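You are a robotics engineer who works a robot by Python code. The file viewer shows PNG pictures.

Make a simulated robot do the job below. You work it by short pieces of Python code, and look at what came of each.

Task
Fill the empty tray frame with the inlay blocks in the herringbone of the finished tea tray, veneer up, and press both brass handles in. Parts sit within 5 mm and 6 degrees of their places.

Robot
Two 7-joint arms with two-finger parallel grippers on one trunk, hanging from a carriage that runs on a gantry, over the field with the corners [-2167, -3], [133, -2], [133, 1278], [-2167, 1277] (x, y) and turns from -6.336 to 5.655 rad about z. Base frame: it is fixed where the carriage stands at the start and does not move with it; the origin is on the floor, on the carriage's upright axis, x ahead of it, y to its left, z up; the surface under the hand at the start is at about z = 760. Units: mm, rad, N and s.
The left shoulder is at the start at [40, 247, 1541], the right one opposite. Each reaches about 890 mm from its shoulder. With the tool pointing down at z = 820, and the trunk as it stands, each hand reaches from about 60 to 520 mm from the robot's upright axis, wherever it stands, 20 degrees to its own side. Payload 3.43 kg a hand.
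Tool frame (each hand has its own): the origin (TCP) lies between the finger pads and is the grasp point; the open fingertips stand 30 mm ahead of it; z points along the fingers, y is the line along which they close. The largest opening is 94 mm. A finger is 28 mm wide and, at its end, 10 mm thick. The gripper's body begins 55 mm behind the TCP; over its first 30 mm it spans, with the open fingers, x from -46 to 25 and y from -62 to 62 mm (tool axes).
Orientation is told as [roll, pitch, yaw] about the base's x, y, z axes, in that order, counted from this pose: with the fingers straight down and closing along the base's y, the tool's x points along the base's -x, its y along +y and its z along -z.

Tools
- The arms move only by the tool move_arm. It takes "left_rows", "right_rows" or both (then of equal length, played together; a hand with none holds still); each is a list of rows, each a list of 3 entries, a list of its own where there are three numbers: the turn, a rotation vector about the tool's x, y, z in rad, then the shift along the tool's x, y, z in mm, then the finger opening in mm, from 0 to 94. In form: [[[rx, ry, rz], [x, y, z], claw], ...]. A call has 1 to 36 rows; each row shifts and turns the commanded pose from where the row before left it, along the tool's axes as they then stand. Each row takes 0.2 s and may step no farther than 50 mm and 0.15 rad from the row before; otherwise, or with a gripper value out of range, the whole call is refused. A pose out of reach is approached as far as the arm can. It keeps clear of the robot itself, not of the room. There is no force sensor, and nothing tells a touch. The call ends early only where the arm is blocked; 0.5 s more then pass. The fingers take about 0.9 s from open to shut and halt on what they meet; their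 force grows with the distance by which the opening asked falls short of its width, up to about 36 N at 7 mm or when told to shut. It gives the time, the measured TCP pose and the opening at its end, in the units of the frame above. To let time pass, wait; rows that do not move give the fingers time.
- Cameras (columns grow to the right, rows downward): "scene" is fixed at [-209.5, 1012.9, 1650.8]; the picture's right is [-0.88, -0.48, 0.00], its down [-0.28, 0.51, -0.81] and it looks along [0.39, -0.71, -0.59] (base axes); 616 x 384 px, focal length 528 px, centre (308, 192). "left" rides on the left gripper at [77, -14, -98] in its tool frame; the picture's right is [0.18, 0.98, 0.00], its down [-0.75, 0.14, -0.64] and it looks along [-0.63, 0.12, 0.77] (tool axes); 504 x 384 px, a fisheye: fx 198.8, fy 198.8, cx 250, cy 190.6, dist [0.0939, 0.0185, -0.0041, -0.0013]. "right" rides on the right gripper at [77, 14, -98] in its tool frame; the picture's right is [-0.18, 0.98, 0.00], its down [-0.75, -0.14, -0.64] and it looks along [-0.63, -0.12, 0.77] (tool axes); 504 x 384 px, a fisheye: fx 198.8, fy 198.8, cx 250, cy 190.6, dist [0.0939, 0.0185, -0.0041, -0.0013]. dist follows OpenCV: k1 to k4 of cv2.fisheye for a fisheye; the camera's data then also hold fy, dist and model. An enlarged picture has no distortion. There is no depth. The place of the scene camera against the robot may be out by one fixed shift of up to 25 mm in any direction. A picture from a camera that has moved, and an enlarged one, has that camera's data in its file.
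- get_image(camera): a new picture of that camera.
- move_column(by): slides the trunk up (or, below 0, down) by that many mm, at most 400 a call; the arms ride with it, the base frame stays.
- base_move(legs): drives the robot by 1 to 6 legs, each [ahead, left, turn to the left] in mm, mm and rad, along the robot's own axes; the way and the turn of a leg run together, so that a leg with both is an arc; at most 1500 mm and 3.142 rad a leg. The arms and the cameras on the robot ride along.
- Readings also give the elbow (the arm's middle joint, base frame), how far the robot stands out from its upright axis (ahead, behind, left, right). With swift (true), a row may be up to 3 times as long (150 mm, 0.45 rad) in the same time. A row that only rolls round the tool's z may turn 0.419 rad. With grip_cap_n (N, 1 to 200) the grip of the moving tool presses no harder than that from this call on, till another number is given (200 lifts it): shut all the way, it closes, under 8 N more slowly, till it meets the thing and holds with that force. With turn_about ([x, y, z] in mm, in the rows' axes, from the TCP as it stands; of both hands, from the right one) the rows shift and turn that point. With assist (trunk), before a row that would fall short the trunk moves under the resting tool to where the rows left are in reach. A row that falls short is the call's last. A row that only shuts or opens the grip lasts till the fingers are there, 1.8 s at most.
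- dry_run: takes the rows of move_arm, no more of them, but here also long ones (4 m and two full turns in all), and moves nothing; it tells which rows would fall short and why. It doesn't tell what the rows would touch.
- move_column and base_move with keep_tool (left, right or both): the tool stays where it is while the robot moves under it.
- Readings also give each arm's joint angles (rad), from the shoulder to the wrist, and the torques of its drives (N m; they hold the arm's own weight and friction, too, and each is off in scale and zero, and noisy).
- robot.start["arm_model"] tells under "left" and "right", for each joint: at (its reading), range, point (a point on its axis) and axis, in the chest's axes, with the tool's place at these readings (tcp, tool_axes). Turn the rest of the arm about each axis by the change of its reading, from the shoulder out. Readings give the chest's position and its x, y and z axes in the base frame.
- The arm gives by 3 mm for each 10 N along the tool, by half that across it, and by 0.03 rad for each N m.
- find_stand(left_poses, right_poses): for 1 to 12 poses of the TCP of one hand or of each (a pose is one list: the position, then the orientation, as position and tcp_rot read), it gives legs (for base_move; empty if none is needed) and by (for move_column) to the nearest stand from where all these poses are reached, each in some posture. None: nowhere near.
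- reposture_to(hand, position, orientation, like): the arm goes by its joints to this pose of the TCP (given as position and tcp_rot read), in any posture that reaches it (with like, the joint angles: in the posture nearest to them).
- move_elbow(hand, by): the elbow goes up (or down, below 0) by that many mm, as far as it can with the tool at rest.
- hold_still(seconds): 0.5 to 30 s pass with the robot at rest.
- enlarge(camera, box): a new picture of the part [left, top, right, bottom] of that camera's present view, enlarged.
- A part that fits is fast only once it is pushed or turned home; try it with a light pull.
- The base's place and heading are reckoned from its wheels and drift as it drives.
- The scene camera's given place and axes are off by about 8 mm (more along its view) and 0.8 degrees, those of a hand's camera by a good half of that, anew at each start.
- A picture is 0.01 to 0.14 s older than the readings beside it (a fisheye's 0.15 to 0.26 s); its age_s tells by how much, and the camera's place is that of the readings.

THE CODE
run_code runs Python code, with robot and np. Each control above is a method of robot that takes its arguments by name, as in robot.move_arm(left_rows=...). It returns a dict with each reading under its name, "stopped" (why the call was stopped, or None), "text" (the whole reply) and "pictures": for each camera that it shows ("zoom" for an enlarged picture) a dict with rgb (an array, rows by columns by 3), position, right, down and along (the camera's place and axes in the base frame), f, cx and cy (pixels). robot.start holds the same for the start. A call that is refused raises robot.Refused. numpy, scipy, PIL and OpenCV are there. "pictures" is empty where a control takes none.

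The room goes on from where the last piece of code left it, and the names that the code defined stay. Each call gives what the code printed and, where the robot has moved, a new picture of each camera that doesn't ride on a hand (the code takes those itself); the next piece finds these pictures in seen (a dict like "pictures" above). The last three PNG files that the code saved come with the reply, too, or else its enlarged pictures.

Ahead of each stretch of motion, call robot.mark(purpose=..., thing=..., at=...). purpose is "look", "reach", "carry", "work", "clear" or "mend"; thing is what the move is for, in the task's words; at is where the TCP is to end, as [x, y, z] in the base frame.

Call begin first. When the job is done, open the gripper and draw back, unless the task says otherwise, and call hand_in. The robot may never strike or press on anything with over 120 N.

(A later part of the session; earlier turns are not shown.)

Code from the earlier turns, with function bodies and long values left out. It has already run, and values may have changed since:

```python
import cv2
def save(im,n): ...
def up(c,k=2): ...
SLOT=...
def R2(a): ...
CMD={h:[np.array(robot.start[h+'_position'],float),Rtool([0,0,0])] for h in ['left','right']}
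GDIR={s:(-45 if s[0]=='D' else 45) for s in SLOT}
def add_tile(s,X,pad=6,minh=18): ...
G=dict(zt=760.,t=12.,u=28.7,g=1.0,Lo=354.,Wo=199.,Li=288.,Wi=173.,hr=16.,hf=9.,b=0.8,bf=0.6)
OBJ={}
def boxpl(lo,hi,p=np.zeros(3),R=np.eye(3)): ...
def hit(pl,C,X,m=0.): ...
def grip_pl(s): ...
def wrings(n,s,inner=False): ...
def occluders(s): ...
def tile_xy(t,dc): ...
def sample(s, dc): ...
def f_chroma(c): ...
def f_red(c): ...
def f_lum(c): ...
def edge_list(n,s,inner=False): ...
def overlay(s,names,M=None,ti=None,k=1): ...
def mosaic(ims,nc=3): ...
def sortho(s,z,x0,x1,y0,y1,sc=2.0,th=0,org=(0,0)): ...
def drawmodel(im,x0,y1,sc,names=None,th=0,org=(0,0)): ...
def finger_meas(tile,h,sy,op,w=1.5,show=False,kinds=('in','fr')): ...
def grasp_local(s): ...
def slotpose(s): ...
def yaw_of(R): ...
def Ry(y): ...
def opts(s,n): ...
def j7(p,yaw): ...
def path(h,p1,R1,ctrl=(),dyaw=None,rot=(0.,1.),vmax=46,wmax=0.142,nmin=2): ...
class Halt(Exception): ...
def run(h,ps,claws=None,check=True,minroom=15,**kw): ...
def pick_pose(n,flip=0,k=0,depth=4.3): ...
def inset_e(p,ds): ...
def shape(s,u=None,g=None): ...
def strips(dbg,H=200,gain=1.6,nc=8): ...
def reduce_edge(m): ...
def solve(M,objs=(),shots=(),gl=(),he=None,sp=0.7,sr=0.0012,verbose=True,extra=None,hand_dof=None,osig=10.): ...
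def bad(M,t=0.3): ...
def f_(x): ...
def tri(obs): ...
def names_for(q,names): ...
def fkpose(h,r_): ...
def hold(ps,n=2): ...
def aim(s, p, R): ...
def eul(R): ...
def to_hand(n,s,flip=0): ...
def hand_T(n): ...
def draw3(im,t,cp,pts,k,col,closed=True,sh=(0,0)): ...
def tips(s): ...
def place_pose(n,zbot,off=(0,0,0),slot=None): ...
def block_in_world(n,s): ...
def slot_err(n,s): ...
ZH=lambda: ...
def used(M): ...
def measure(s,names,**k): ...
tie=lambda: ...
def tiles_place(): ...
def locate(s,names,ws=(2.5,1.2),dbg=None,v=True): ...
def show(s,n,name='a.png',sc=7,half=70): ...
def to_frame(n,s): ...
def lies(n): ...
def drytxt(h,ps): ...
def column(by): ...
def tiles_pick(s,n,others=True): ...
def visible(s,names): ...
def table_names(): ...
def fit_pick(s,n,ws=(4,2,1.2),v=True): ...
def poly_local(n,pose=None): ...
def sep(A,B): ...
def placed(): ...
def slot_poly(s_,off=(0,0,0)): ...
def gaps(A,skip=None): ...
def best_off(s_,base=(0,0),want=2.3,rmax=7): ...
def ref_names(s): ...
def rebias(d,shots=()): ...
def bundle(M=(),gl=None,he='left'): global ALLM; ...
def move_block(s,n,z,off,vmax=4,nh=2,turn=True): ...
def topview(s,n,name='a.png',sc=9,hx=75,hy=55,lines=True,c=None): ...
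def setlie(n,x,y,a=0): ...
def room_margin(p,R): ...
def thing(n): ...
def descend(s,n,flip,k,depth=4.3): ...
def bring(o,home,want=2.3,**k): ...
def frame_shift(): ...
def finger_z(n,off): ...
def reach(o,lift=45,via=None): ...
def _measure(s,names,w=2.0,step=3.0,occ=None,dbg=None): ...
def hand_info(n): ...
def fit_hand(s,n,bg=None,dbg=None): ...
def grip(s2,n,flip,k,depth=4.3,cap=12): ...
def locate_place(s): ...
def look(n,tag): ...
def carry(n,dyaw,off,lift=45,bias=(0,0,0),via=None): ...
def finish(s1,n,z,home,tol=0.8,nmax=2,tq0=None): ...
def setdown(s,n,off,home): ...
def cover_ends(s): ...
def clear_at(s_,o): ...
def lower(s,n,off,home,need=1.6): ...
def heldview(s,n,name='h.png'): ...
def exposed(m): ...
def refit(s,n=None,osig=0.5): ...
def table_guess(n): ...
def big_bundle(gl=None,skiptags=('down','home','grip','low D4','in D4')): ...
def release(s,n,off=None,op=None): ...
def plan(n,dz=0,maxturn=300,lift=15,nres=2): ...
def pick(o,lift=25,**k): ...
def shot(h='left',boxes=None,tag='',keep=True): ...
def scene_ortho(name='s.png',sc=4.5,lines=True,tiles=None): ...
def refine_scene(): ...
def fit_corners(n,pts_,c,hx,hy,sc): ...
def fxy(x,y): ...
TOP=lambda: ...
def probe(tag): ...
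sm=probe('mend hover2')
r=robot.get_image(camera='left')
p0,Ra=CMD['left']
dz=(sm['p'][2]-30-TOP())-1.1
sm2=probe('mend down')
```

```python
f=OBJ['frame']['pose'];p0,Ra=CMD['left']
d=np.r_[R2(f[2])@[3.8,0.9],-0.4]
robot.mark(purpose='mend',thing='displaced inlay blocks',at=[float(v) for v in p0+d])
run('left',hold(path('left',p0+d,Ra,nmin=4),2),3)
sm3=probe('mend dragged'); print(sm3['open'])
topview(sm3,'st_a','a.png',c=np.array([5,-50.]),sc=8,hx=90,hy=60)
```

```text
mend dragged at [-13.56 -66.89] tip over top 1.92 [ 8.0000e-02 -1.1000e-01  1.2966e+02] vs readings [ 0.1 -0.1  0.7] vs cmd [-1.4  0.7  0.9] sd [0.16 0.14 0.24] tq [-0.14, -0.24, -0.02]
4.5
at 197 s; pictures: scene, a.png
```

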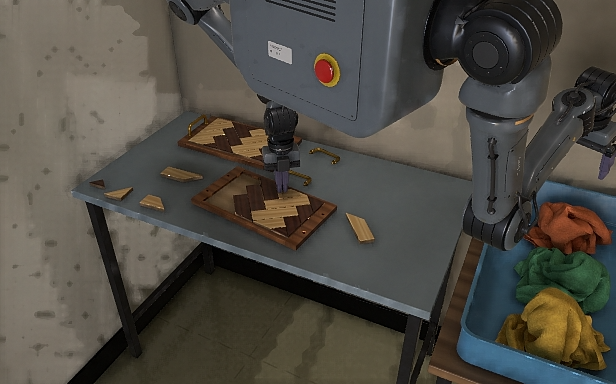

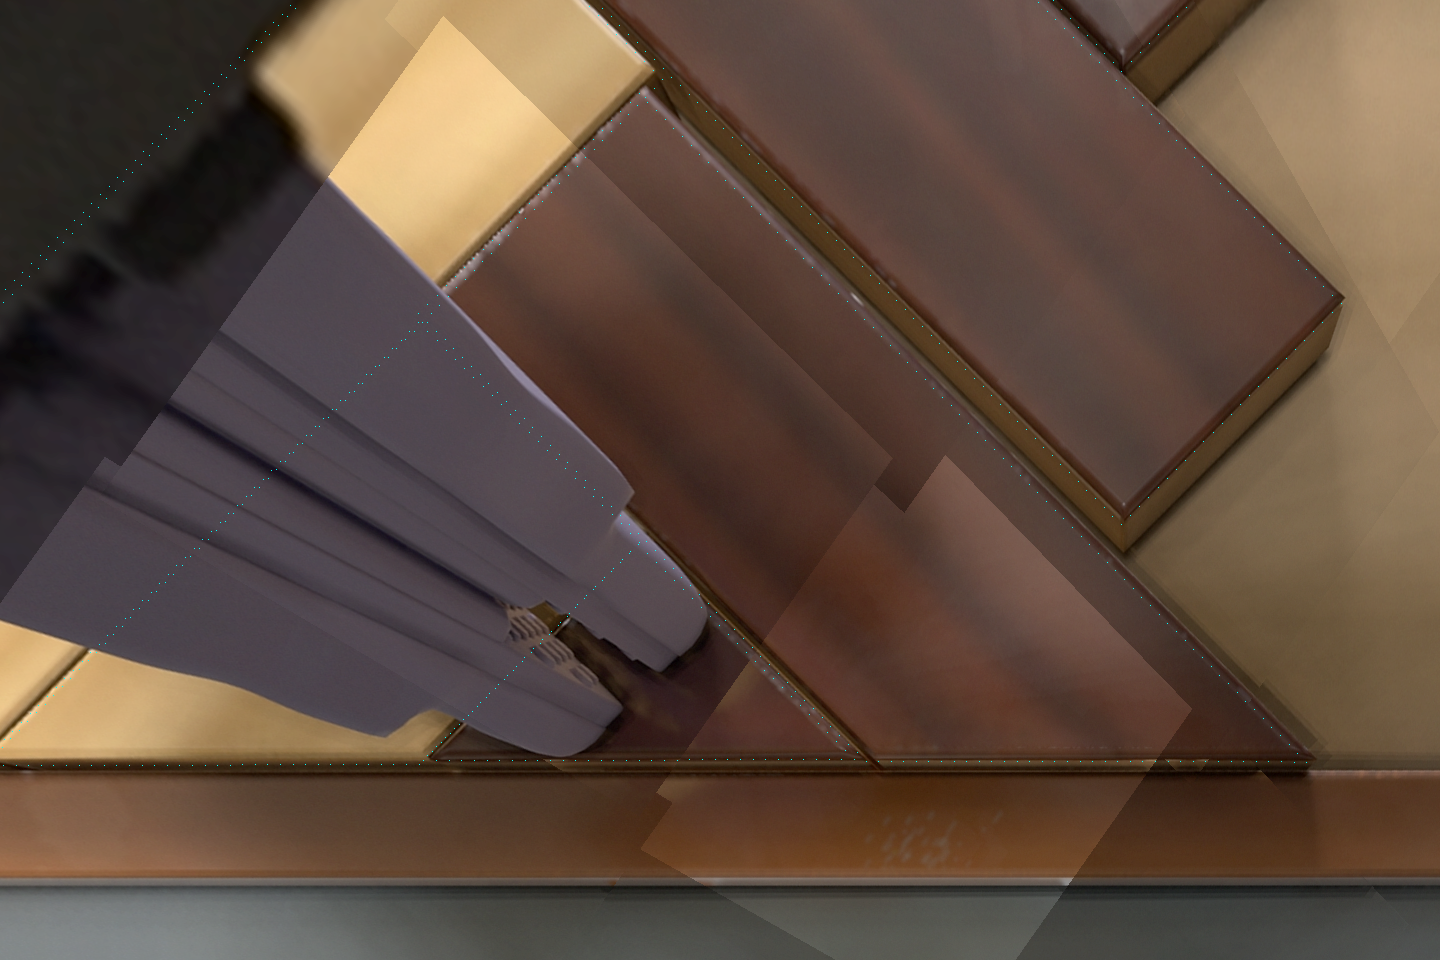

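```python
f=OBJ['frame']['pose'];p0,Ra=CMD['left']
d=np.r_[R2(f[2])@[4.0,0.3],0]
robot.mark(purpose='mend',thing='displaced inlay blocks',at=[float(v) for v in p0+d])
run('left',hold(path('left',p0+d,Ra,nmin=3),2),3)
sm4=probe('mend dragged2'); print(sm4['open'])
topview(sm4,'st_a','a.png',c=np.array([5,-50.]),sc=8,hx=90,hy=60)
```

```text
mend dragged2 at [ -9.62 -66.75] tip over top 1.83 [ 8.0000e-02 -1.3000e-01  1.2966e+02] vs readings [-0.6  0.5  0.1] vs cmd [-1.5  0.6  0.8] sd [0.15 0.14 0.24] tq [-0.1, -0.17, 0.01]
4.5
at 198 s; pictures: scene, a.png
```

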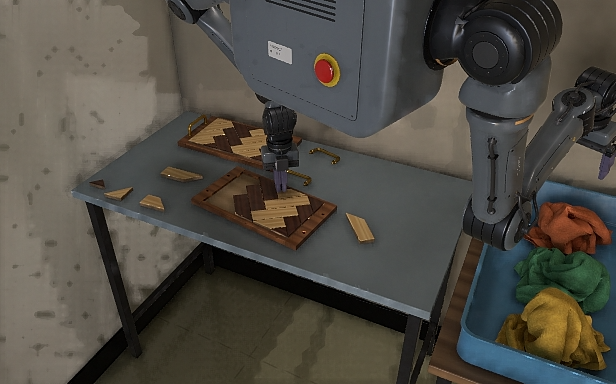

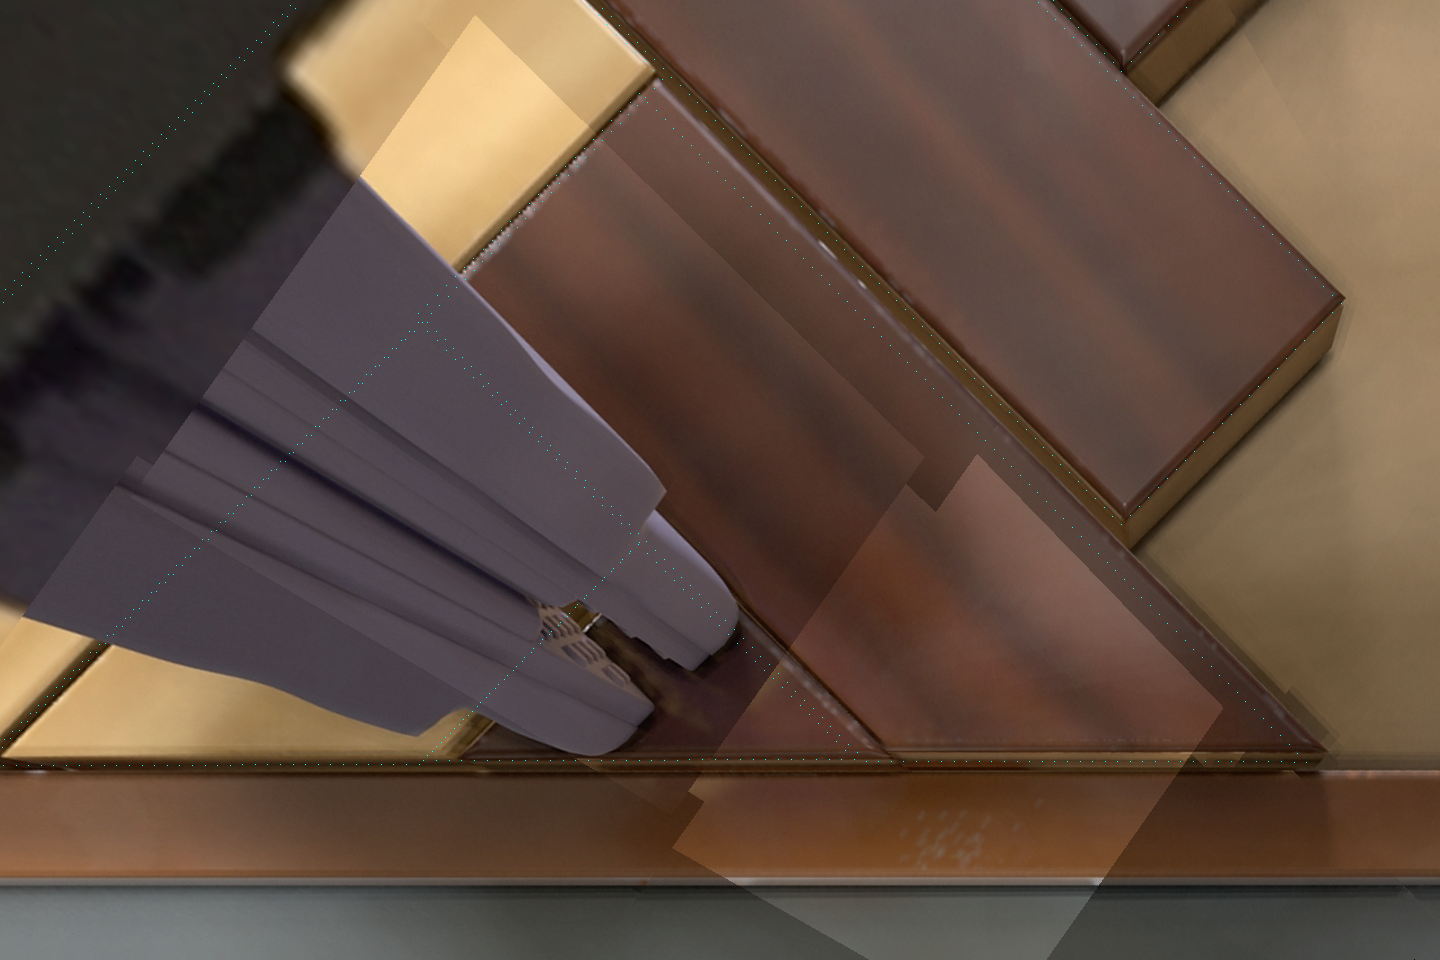

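```python
c=np.array([5,-50.])
d,a=fit_corners('dlt_f',[(658,77),(1328,750),(890,752)],c,90,60,8);setlie('dlt_f',d[0],d[1],a)
d,a=fit_corners('t3',[(463,758),(888,753)],c,90,60,8);setlie('t3',d[0],d[1],a)
setlie('st_a',-1.3,-0.5,0.2)
refit(sm4,'dlt_f');refit(sm4,'t3')
topview(sm4,'st_a','a.png',c=c,sc=8,hx=90,hy=60)
print(OBJ['t2'])
o=plan('t2')
```

```text
D8 [-2.47  0.62] 0.01 0.44
D9 [-0.67 -0.19] 0.67 0.37
lie {'L3': ([-1.11, -0.01, 0.32], 1), 'L4': ([-1.5, -0.3, 0.13], 1), 'D8': ([-2.43, 0.66, -0.07], 1), 'D7': ([-1.21, 0.94, 0.21], 2), 'D9': ([-0.67, -0.19, 0.67], 0)}
lie {'L4': ([-1.6, -0.2, 0.1], 1), 'D8': ([-2.42, 0.67, -0.07], 1), 'D9': ([-0.67, -0.19, 0.67], 0)}
{'slot': 'D6', 'pose': array([8.95414275e+02, 2.00460667e+02, 1.07623701e-01]), 'on': 'table'}
 flip 0 k 0 pick yaw 6 turn -124 then -11: ok
 flip 0 k 0 pick yaw 6 turn 236 then -11: ok
at 198 s; pictures: scene, a.png
```

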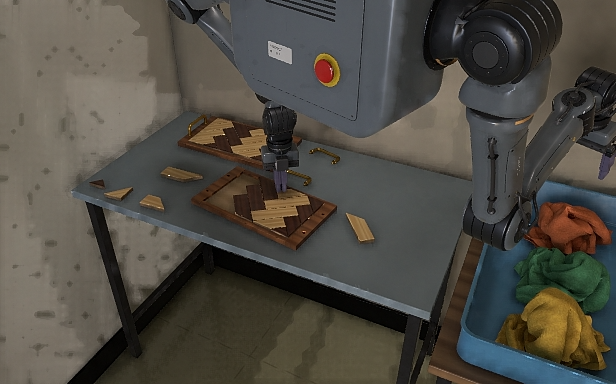

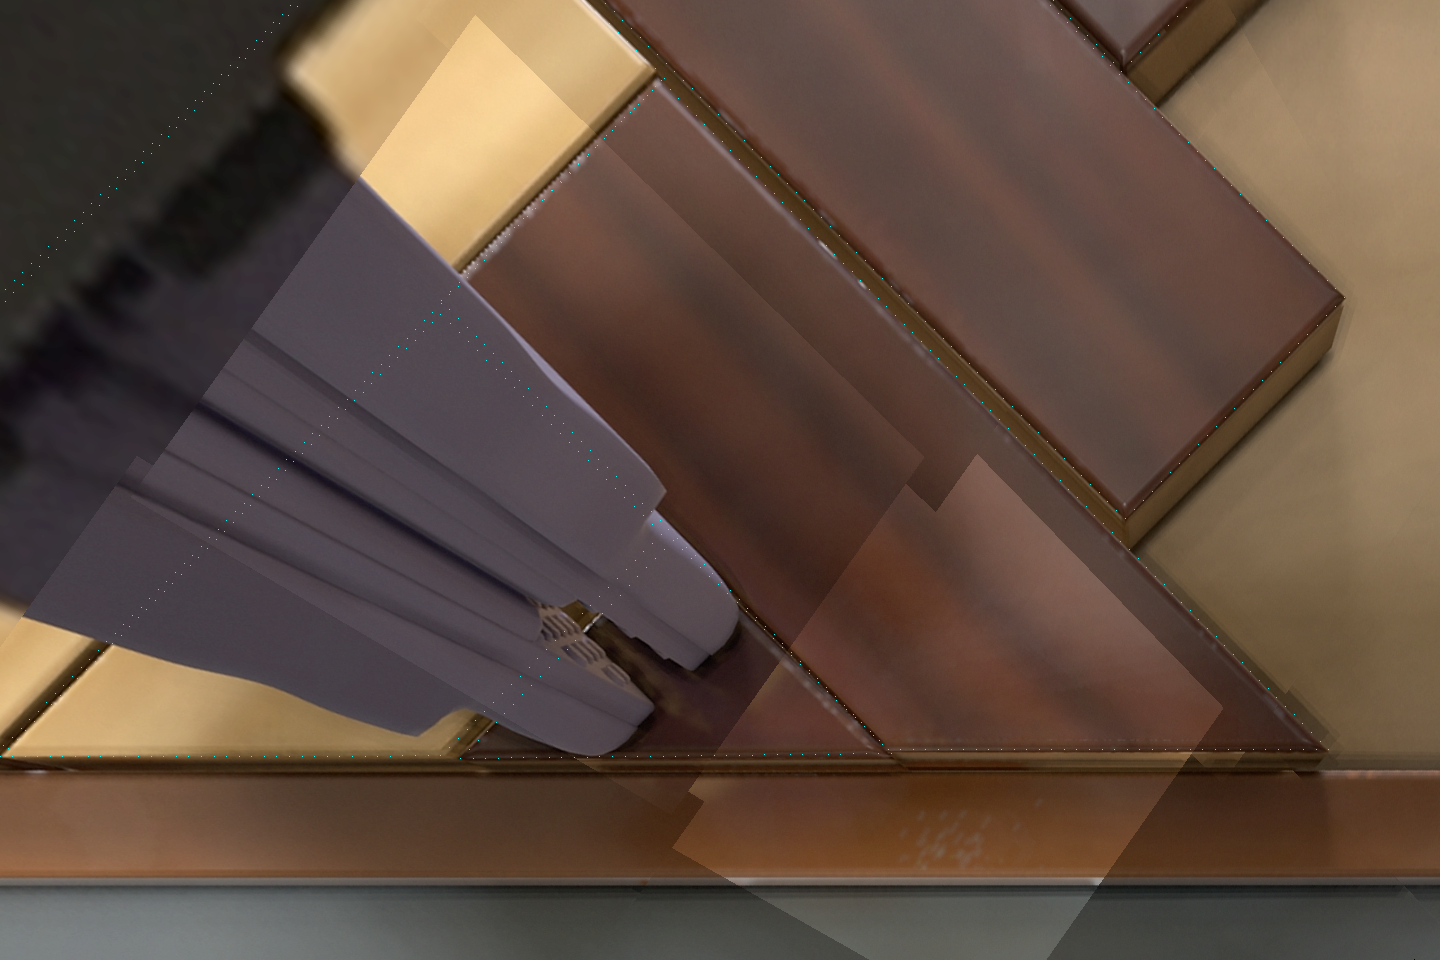

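```python
cur=o[0]; sg=pick(cur,lift=25); home=(-0.9,0.0)
s,off,c=bring(cur,home,want=2.4); heldview(s,cur['n'])
```

```text
reached 21 rows [-0.326, 1.168, -1.984, 0.543, 0.773, 0.391, -2.21] 1404.3
edges 8 of 8 median |e| 0.056 max 0.21
found [0.36 0.03 0.  ] edges [(0, [0.03, 0.13]), (1, [0.04, 0.02]), (2, [0.04, 0.03])] vs cmd [-1.1 -0.9  0.1]
at t2 tool err [-0.15 -0.44 -0.53] depth 2.57 +- 0.32 prior dz 0.24
edges 6 of 6 median |e| 0.025 max 0.07
grip t2 width 26.2 of 26.93 depth 2.92 edges [(0, [-0.06, 0.06]), (1, [0.02, -0.02]), (2, [-0.02, 0.01])]
 in hand: grasp point at [ 0.71 -0.05 27.08] yaw 0.09
 in hand [ 0.62 -0.   27.08] 0.29 [(0, [-0.04, 0.14]), (1, [0.01, 0.02]), (2, [-0.0, 0.04])]
offset [ 4.18 -2.1   0.  ] clearance 2.44 gaps at home {'N': 0.91, 'D5': 0.28}
carried 15 rows; width 26.1 [0.375, 1.431, -1.915, 2.033, -0.04, -0.59, -2.906]
hover err [ 2.91 -1.49 14.04] rot [ 0.05 -0.05 -0.18] gaps {'N': 2.32, 'D5': 2.05} 
    edges 3 sd [0.19 0.12 0.14] vs readings [-0.9  0.3  0. ] vs cmd [-1.2  0.7 -1. ] tq [ 0.1   0.18 -0.05] []
at 208 s; pictures: scene, g.png, h.png
```

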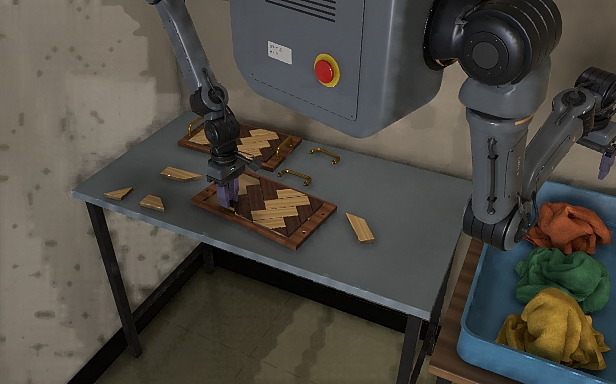

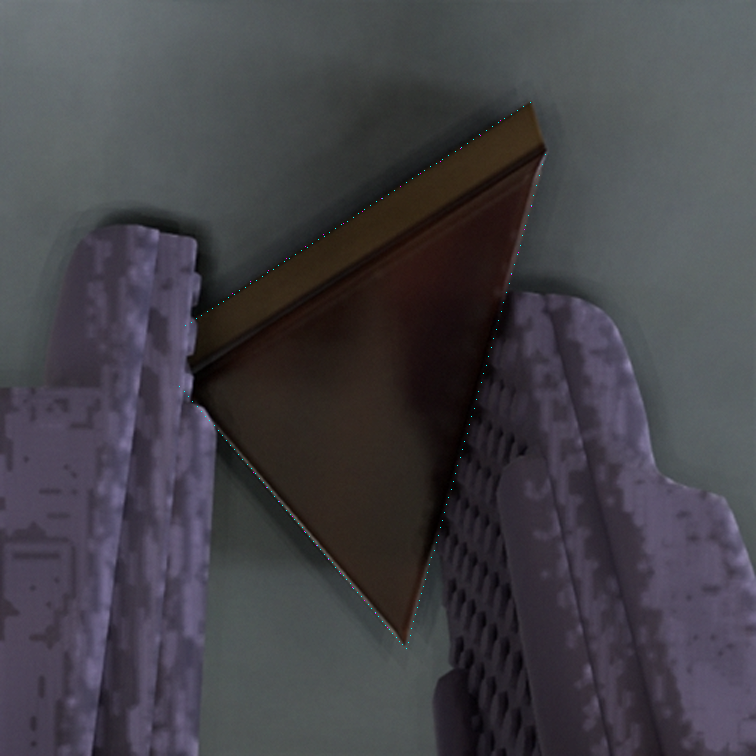

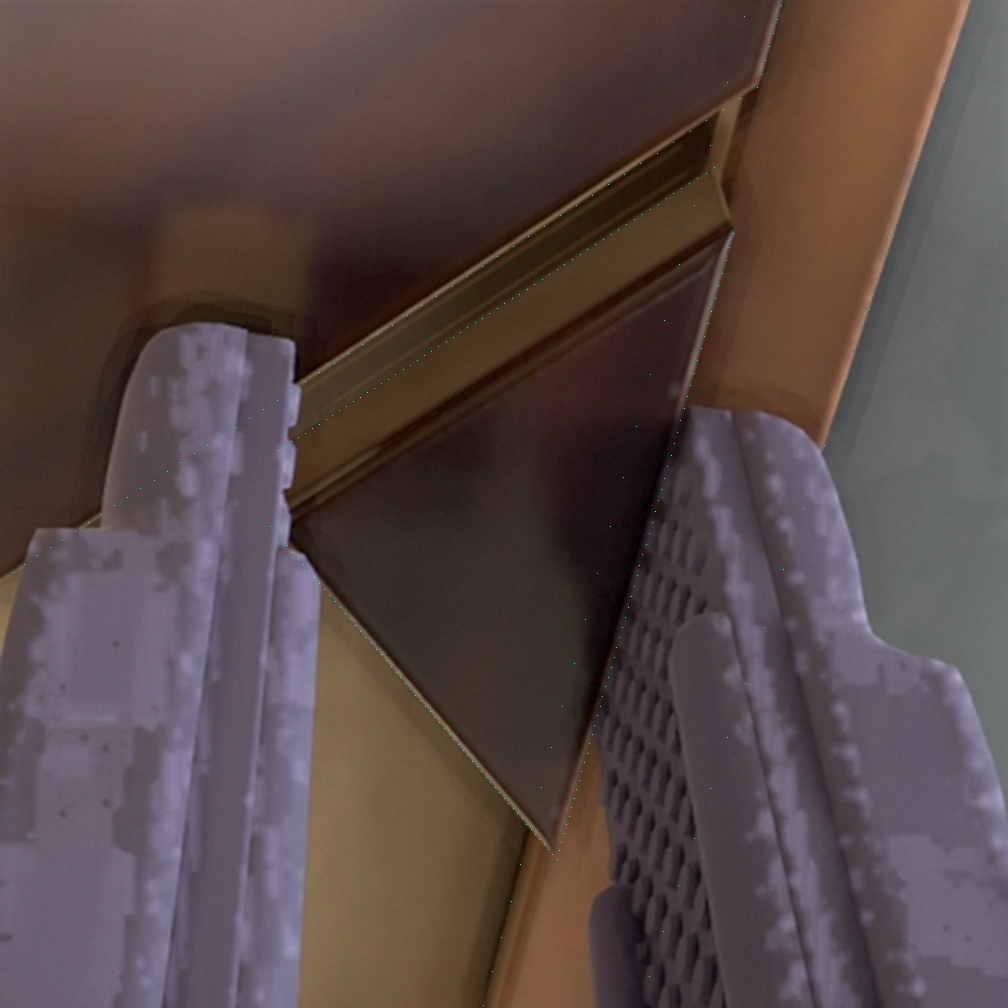

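```python
home=(-0.4,0.0); s4=setdown(s,cur['n'],off,home)
```

```text
lower to [ 2.08 -1.12  0.  ] height 5.94
down err [ 3.19 -0.94  6.83] rot [ 0.07  0.02 -0.24] gaps {'N': 1.74, 'D5': 2.66} 
    edges 3 sd [0.19 0.12 0.14] vs readings [-0.4  0.1 -0.2] vs cmd [-0.1  0.8 -0.3] tq [ 0.1   0.04 -0.05] []
home err [-0.93 -0.18  5.97] rot [-0.01 -0.01 -0.22] gaps {'N': 0.99, 'D5': 0.23} 
    edges 3 sd [0.2  0.12 0.14] vs readings [-0.1  0.1  0.4] vs cmd [-0.6  0.2 -0.1] tq [0.05 0.19 0.05] []
released; predicted [-0.4   0.   -0.22] hand moved [ 0.13  0.22 11.93] of [0.54 0.13] vs readings [-0.7  0.7 -1.1] tq [0.01, 0.18, -0.03]
lie {'D5': ([-0.85, 0.62, -0.62], 3), 'D6': ([0.24, 0.3, -0.09], 2)}
at 212 s; pictures: scene, a.png
```

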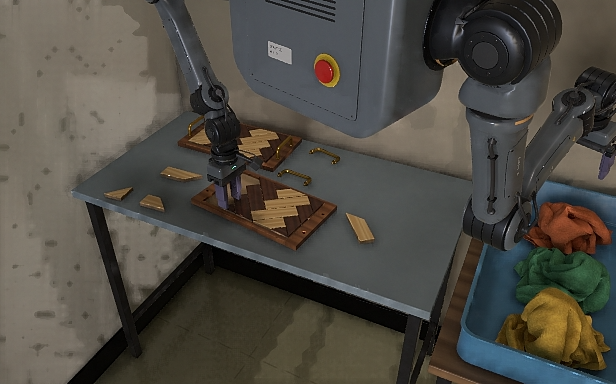

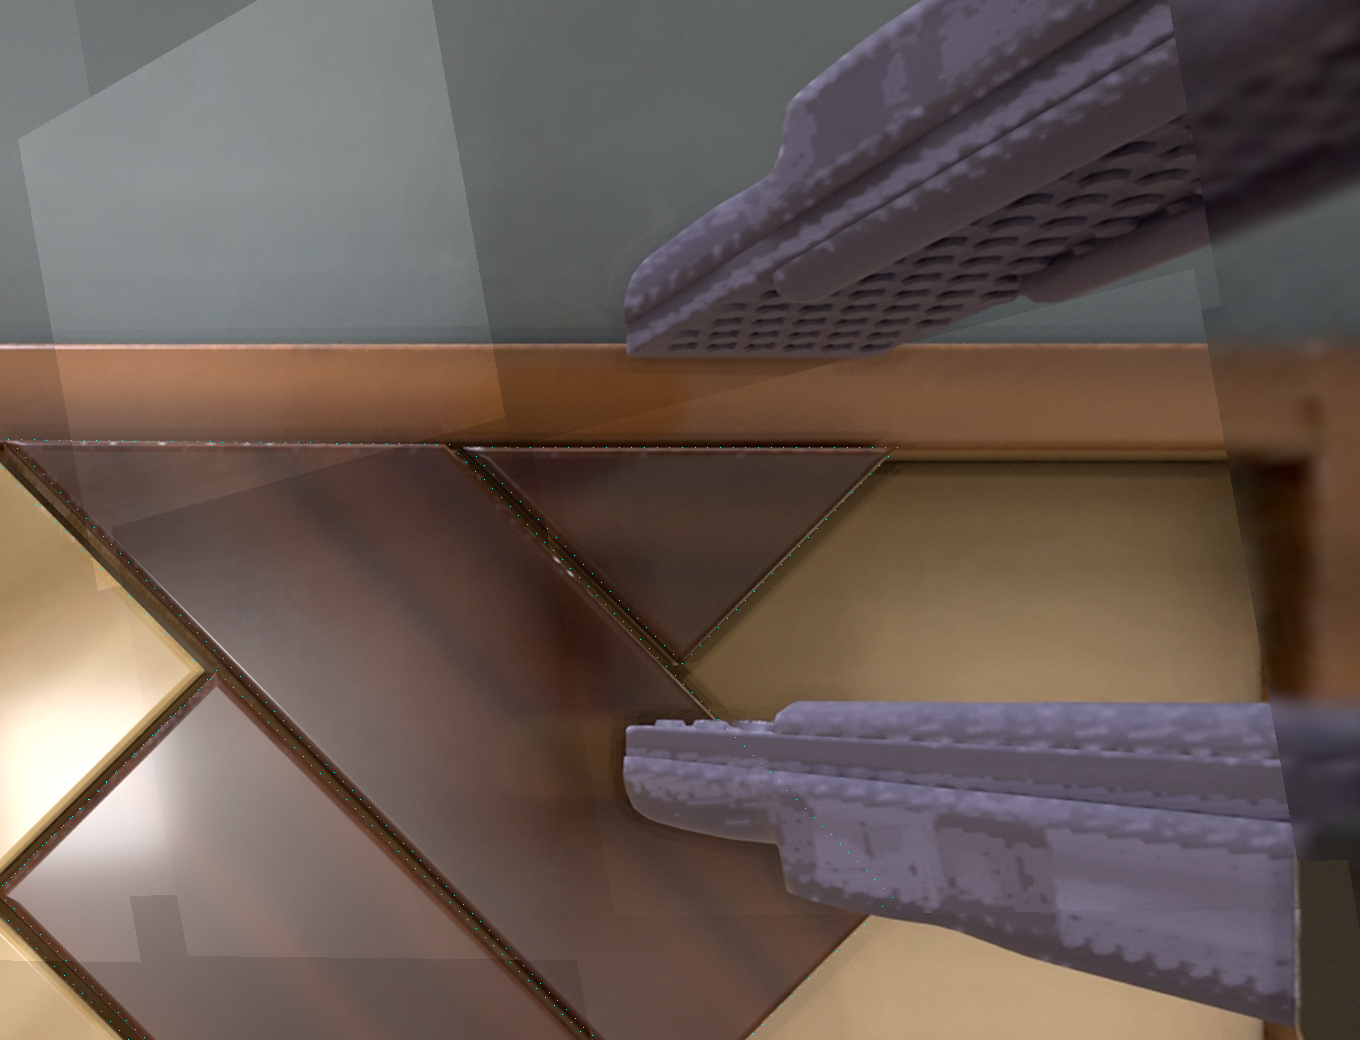

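```python
for s_ in ['L5','L6','L7','L8']: print(s_,SLOT[s_],GDIR[s_],grasp_local(s_))
for s_,hm in [('L5',(-0.3,0.2)),('L5',(0,0)),('L6',(-0.3,0.2)),('L7',(-0.5,0.2)),('L8',(0,0))]: print(s_,hm,gaps(slot_poly(s_,np.r_[hm,0])))
print(OBJ['st_f']);o=plan('st_f')
```

```text
L5 [(10, 6), (8, 6), (7, 5), (8, 4)] 45 (array([-5.81396269, -2.67131868]), np.float64(38.94403654673532))
L6 [(10, 6), (7, 3), (8, 2), (10, 4)] 45 (array([ 0.9427932, -0.9427932]), np.float64(38.94403654673532))
L7 [(10, 4), (7, 1), (8, 0), (10, 2)] 45 (array([ 0.9427932, -0.9427932]), np.float64(38.944036546735326))
L8 [(8, 0), (10, 0), (10, 2)] 45 (array([ 4.59660941, -4.59660941]), np.float64(38.61210192946078))
L5 (-0.3, 0.2) {'E': 1.97, 'N': 0.71, 'D5': 1.28, 'D6': 0.7}
L5 (0, 0) {'E': 1.67, 'N': 0.91, 'D5': 1.35, 'D6': 1.06}
L6 (-0.3, 0.2) {'E': 1.22, 'N': 1.46, 'D5': 1.52, 'D7': 0.95}
L7 (-0.5, 0.2) {'E': 1.42, 'S': 1.25, 'D8': 2.13, 'D7': 2.01}
L8 (0, 0) {'E': 0.92, 'S': 0.91, 'D8': 4.08}
{'slot': 'L5', 'pose': array([700.10769988, 194.48472915,   2.47266163]), 'on': 'table'}
 flip 0 k 180 pick yaw 7 turn 12 then -147: row 17: joint 7 at its end (1 is at the shoulder); short by 18.0 mm and 0.227 rad; another
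 flip 0 k 180 pick yaw 7 turn 12 then 213: ok
 flip 0 k 0 pick yaw -173 turn -168 then -147: row 2: joint 3, 7 at its end (1 is at the shoulder); short by 9.0 mm and 0.105 rad; anothe
 flip 0 k 0 pick yaw -173 turn 192 then -147: ok
at 212 s; pictures: scene
```

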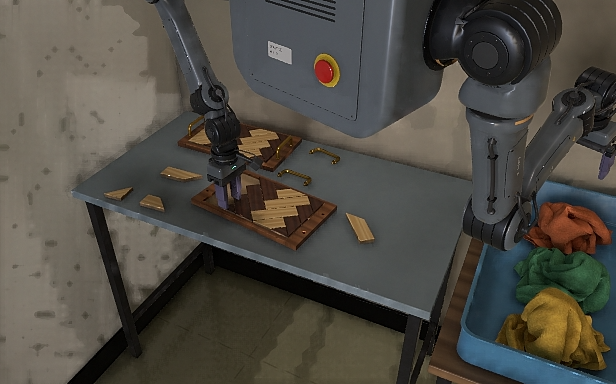

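```python
cur=o[0]; sg=pick(cur,lift=25); home=(-0.1,0.15)
s,off,c=bring(cur,home,want=2.4); heldview(s,cur['n'])
```

```text
reached 10 rows [0.141, 1.511, -2.065, 1.597, 0.351, -0.079, -2.768] 1404.0
edges 9 of 9 median |e| 0.056 max 0.28
found [-0.36  0.16  0.  ] edges [(0, [0.08, 0.12]), (1, [0.09, 0.28]), (2, [0.06, 0.02]), (3, [0.2, 0.06])] vs cmd [-1.  -0.3  0.8]
at st_f tool err [ 0.25 -1.46 -0.55] depth 2.55 +- 0.2 prior dz 0.67
edges 7 of 7 median |e| 0.04 max 0.12
grip st_f width 38.5 of 38.94 depth 2.01 edges [(0, [0.12, 0.04]), (2, [0.02, 0.05]), (3, [0.01, 0.04])]
 in hand: grasp point at [ 0.51  0.32 27.99] yaw 0.08
 in hand [ 0.5   0.41 27.99] 0.26 [(0, [0.05, 0.06]), (2, [-0.01, 0.07]), (3, [-0.02, 0.08])]
offset [ 0.36 -0.45  0.  ] clearance 1.29 gaps at home {'E': 1.77, 'N': 0.76, 'D5': 1.38, 'D6': 0.88}
carried 32 rows; width 38.5 [0.464, 1.464, -1.983, 1.99, -0.065, -0.517, 1.025]
hover err [ 0.31 -1.09 13.97] rot [ 0.02 -0.02 -0.17] gaps {'E': 1.29, 'N': 1.97, 'D5': 0.88, 'D6': 2.02} 
    edges 5 sd [0.12 0.1  0.26] vs readings [ 0.4 -0.1 -0.6] vs cmd [-0.1 -0.6 -1. ] tq [ 0.03  0.   -0.05] []
at 224 s; pictures: scene, g.png, h.png
```

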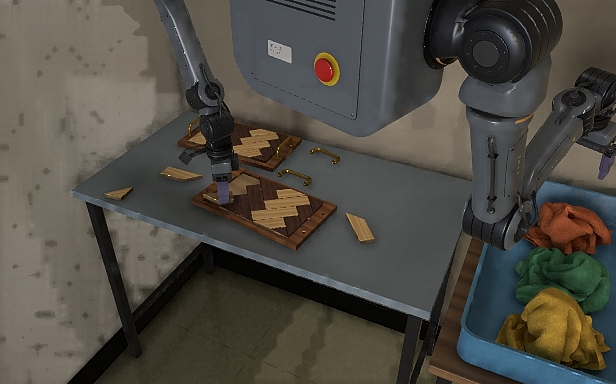

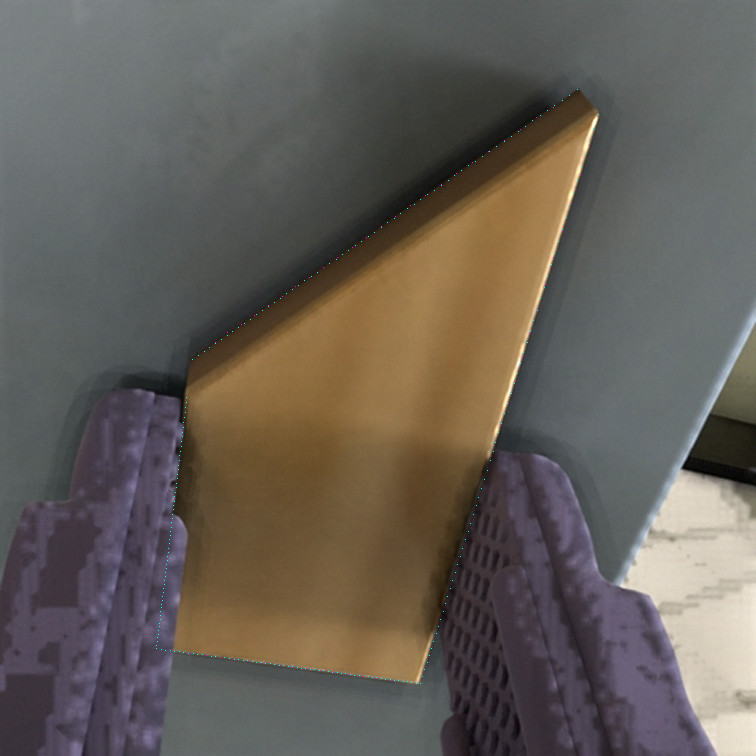

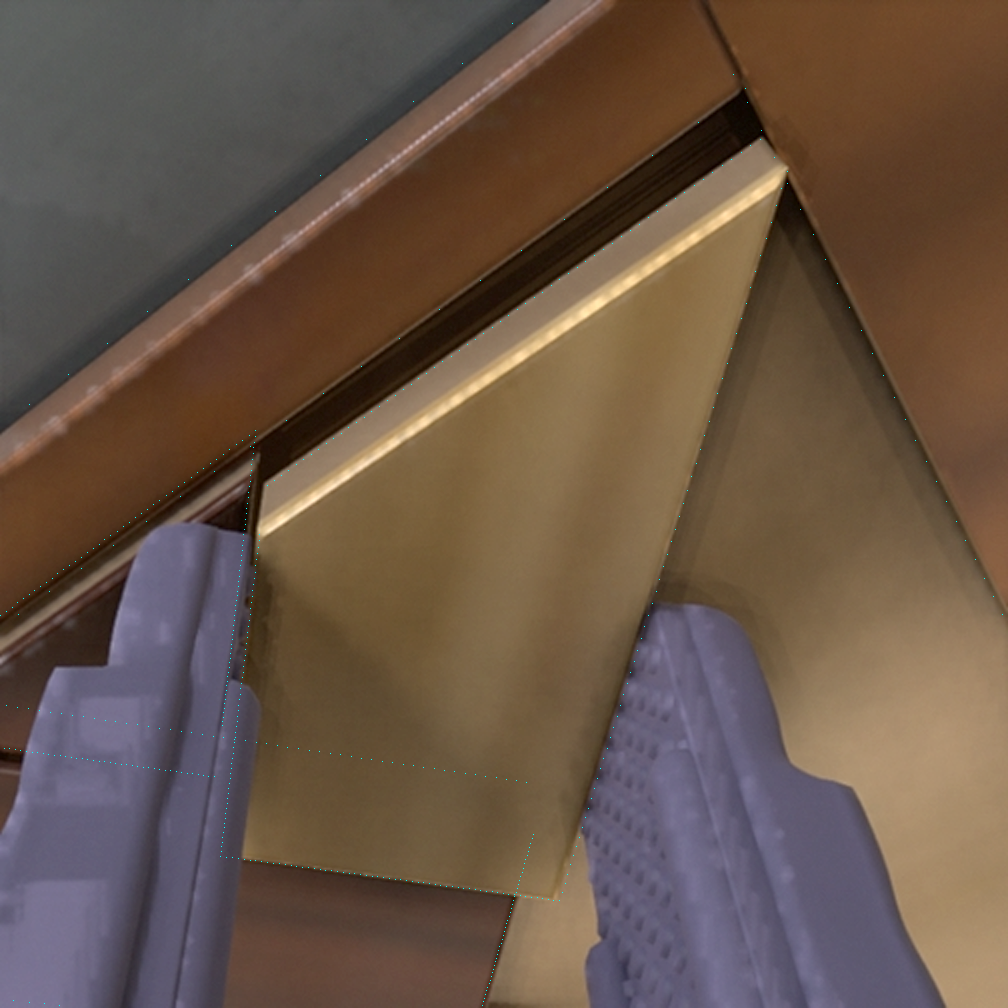

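```python
home=(0.0,0.0); s4=setdown(s,cur['n'],np.array([0.4,-0.6,0]),home)
```

```text
lower to [ 0.4 -0.6  0. ] height 4.97
down err [ 0.24 -1.23  6.17] rot [ 0.02 -0.03 -0.2 ] gaps {'E': 1.35, 'N': 2.11, 'D5': 0.74, 'D6': 2.06} 
    edges 5 sd [0.11 0.1  0.28] vs readings [ 0.6 -0.4 -0.6] vs cmd [-0.3 -1.2 -0. ] tq [0.01 0.07 0.  ] []
home err [-0.32  0.42  5.36] rot [ 0.04 -0.05 -0.2 ] gaps {'E': 1.91, 'N': 0.47, 'D5': 1.49, 'D6': 0.49} 
    edges 4 sd [0.12 0.33 0.33] vs readings [-0.6 -0.2 -0.5] vs cmd [-0.4 -0.1  0.4] tq [ 0.08  0.13 -0.05] []
released; predicted [-0.32  0.42 -0.2 ] hand moved [ 0.09  0.73 10.94] of [0. 0.] vs readings [ 0.1  0.1 -2. ] tq [0.06, 0.06, -0.02]
lie {'D5': ([-1.17, 0.35, -0.6], 2), 'D6': ([0.24, 0.3, -0.09], 0), 'L5': ([-0.09, 0.48, -0.32], 2)}
at 228 s; pictures: scene, a.png
```

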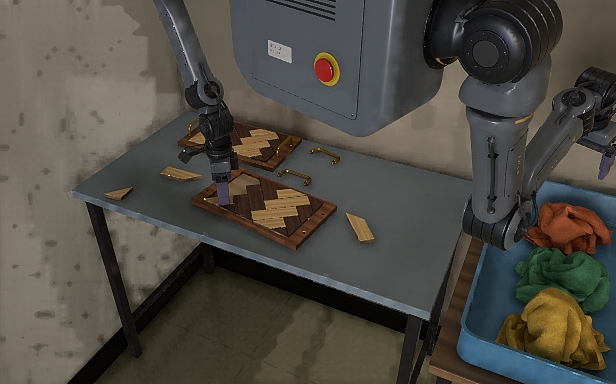

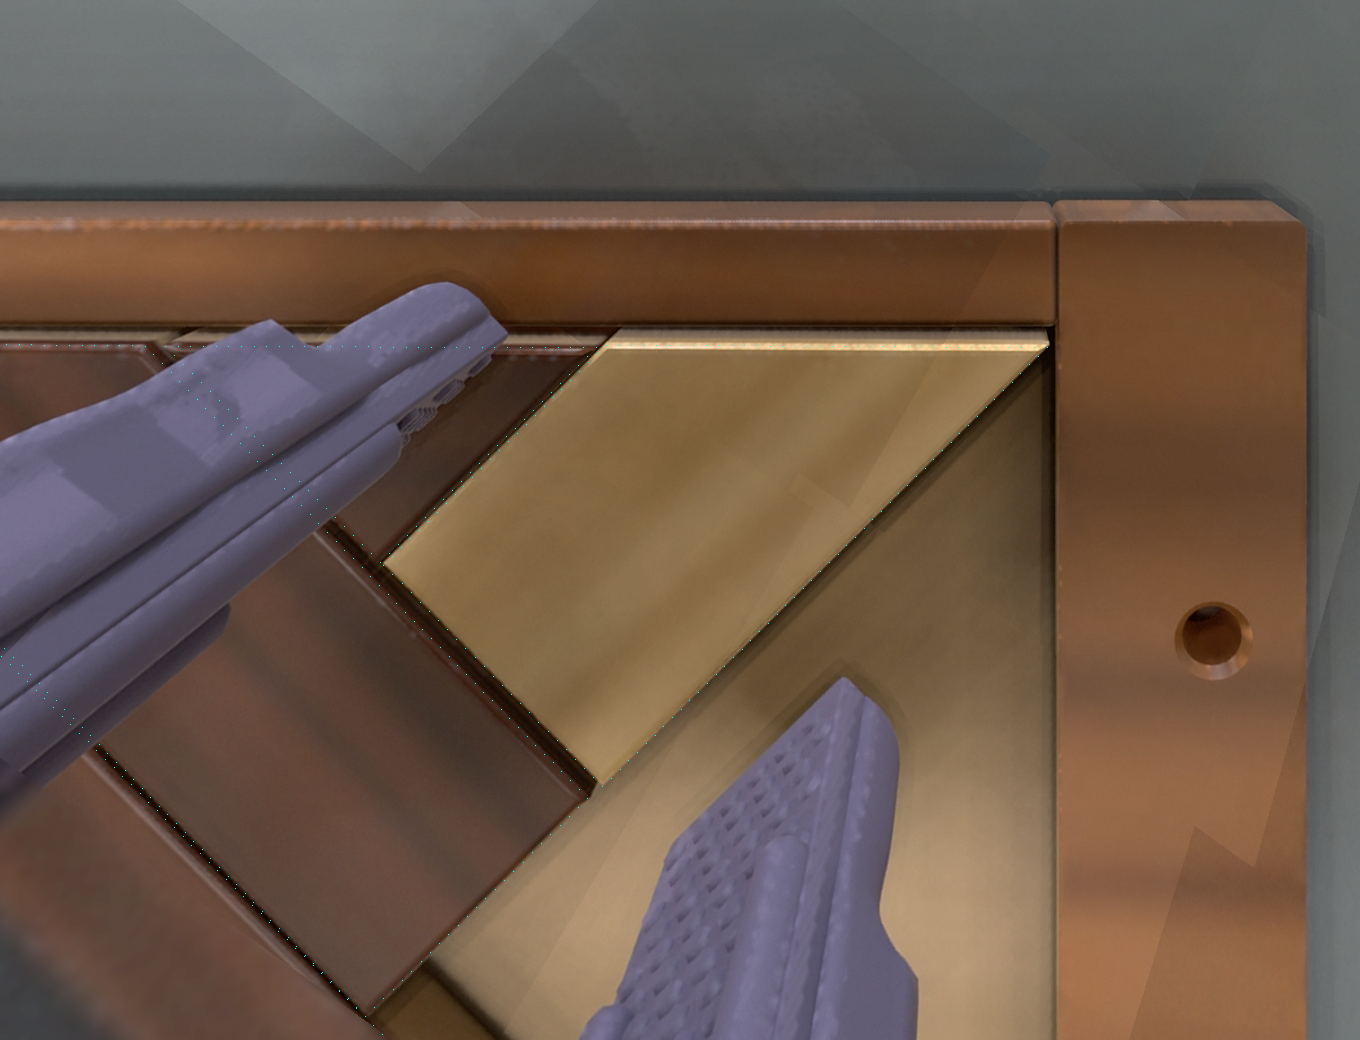

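```python
HOLESHOT={'NE':[s4]}
print(OBJ['llt_n']);o=plan('llt_n')
```

```text
{'slot': 'L6', 'pose': array([159.69717961,  23.39018916,  -1.62094105]), 'on': 'table'}
 flip 0 k 180 pick yaw 132 turn -88 then 88: ok
 flip 0 k 0 pick yaw -48 turn 92 then 88: ok
at 228 s; pictures: scene
```

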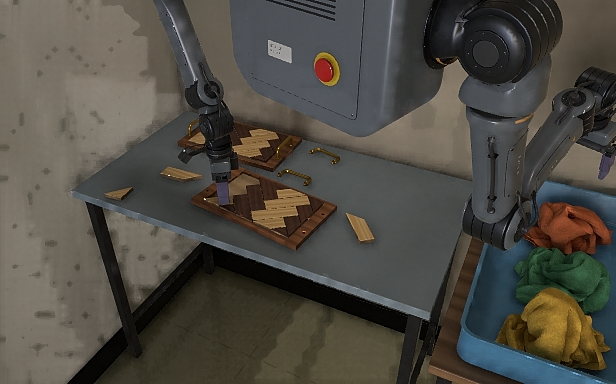

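```python
ZR=G['zt']+G['hr']
def holeview(s,xy,hw=12,sc=30,add=True):
    f=OBJ['frame']['pose']
    if add:
        X=np.array([np.r_[fxy(xy[0]+a,xy[1]+b)[:2],ZR] for a in(-9,9) for b in(-9,9)]);add_tile(s,X,pad=2)
    im=sortho(s,ZR,xy[0]-hw,xy[0]+hw,xy[1]-hw,xy[1]+hw,sc,f[2],f[:2]);im=np.clip(255*(im/255*1.5)**0.8,0,255).astype(np.uint8)
    for k in range(-hw,hw+1,1):
        u=int((k+hw)*sc);L=14 if k%5==0 else 6
        cv2.line(im,(u,0),(u,L),(0,255,255),1);cv2.line(im,(0,u),(L,u),(0,255,255),1)
    for rr in (3.5,4.75): 
        for a in np.arange(0,360,10): im[int(round((hw-rr*np.sin(np.radians(a)))*sc)),int(round((hw+rr*np.cos(np.radians(a)))*sc))]=(0,255,255)
    return im
save(np.hstack([holeview(s4,(162,45)),holeview(s4,(162,-45))]),'a.png')
```

```text
at 228 s; pictures: a.png
```

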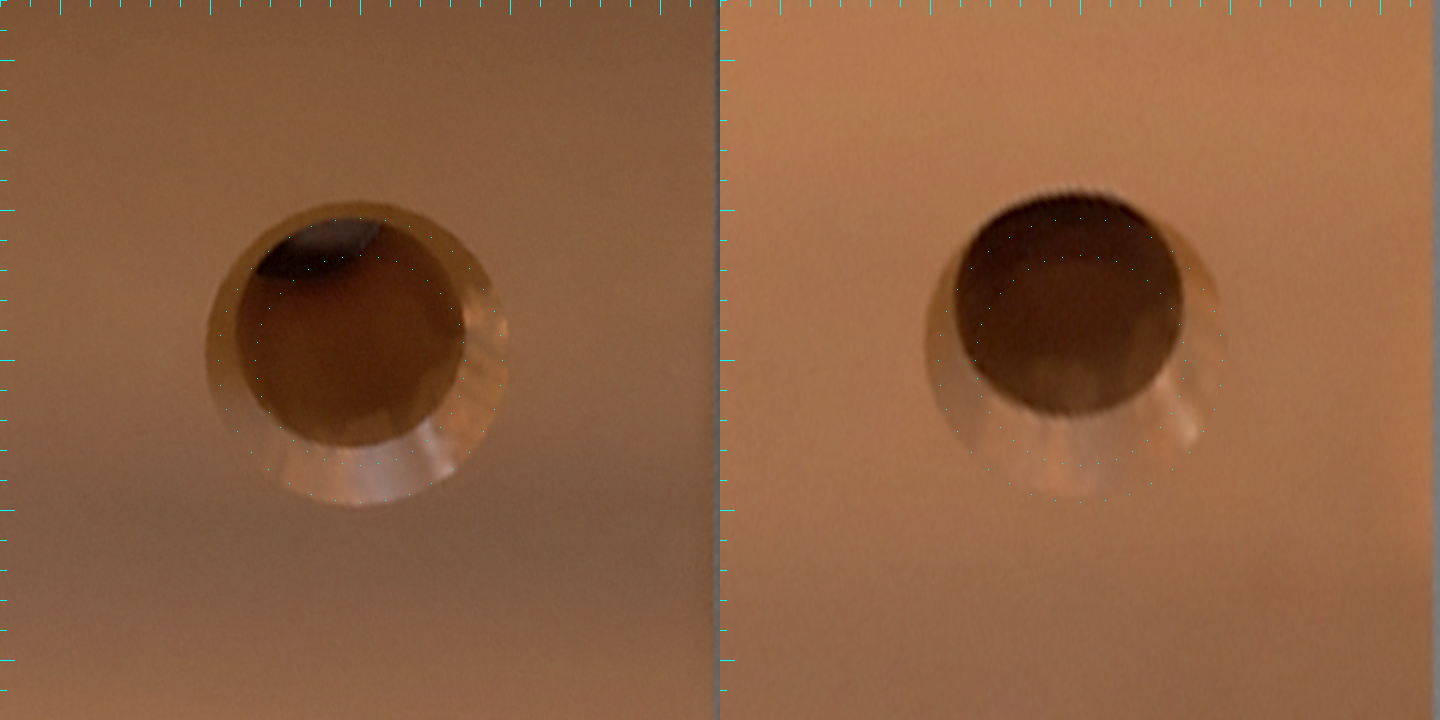

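```python
cur=o[0]; sg=pick(cur,lift=25); home=(-0.2,0.2)
s,off,c=bring(cur,home,want=2.4); heldview(s,cur['n'])
```

```text
reached 16 rows [0.827, 0.48, -1.833, 1.792, -1.066, -0.766, 0.62] 1405.1
edges 6 of 6 median |e| 0.065 max 0.74
found [0.75 0.81 0.  ] edges [(0, [0.12, 0.08]), (1, [-0.01, 0.03]), (2, [0.01, 0.05]), (3, [0.08, 0.02])] vs cmd [0.8 2.2 0. ]
at llt_n tool err [-1.98 -1.11 -0.69] depth 2.41 +- 0.17 prior dz 0.37
edges 6 of 6 median |e| 0.032 max 0.16
grip llt_n width 38.1 of 38.94 depth 3.06 edges [(0, [0.06, 0.06]), (1, [-0.01, 0.0]), (2, [-0.03, 0.16]), (3, [-0.0, -0.01])]
 in hand: grasp point at [ 0.06  0.1  26.94] yaw -0.01
 in hand [ 0.07  0.14 26.94] 0.07 [(0, [0.01, 0.06]), (1, [-0.01, 0.02]), (2, [-0.12, 0.16]), (3, [-0.01, 0.02])]
offset [-0.07 -0.02  0.  ] clearance 0.96 gaps at home {'E': 1.12, 'N': 1.46, 'D5': 1.63, 'L5': 0.91, 'D7': 1.02}
carried 18 rows; width 38.1 [0.431, 1.489, -1.836, 1.936, -0.183, -0.436, 1.051]
hover err [ 0.94  0.98 15.35] rot [ 0.08 -0.08 -0.35] gaps {'E': -0.39, 'N': 0.9, 'D5': 1.81, 'L5': 1.54, 'D7': 2.27} 
    edges 6 sd [0.1 0.1 0.2] vs readings [-0.2 -0.1 -0.5] vs cmd [1.1 0.9 0.4] tq [ 0.03 -0.07  0.05] [('hover L6', 'frame', False, 1, 'mid', [0.01, 0.85])]
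at 238 s; pictures: scene, g.png, h.png
```

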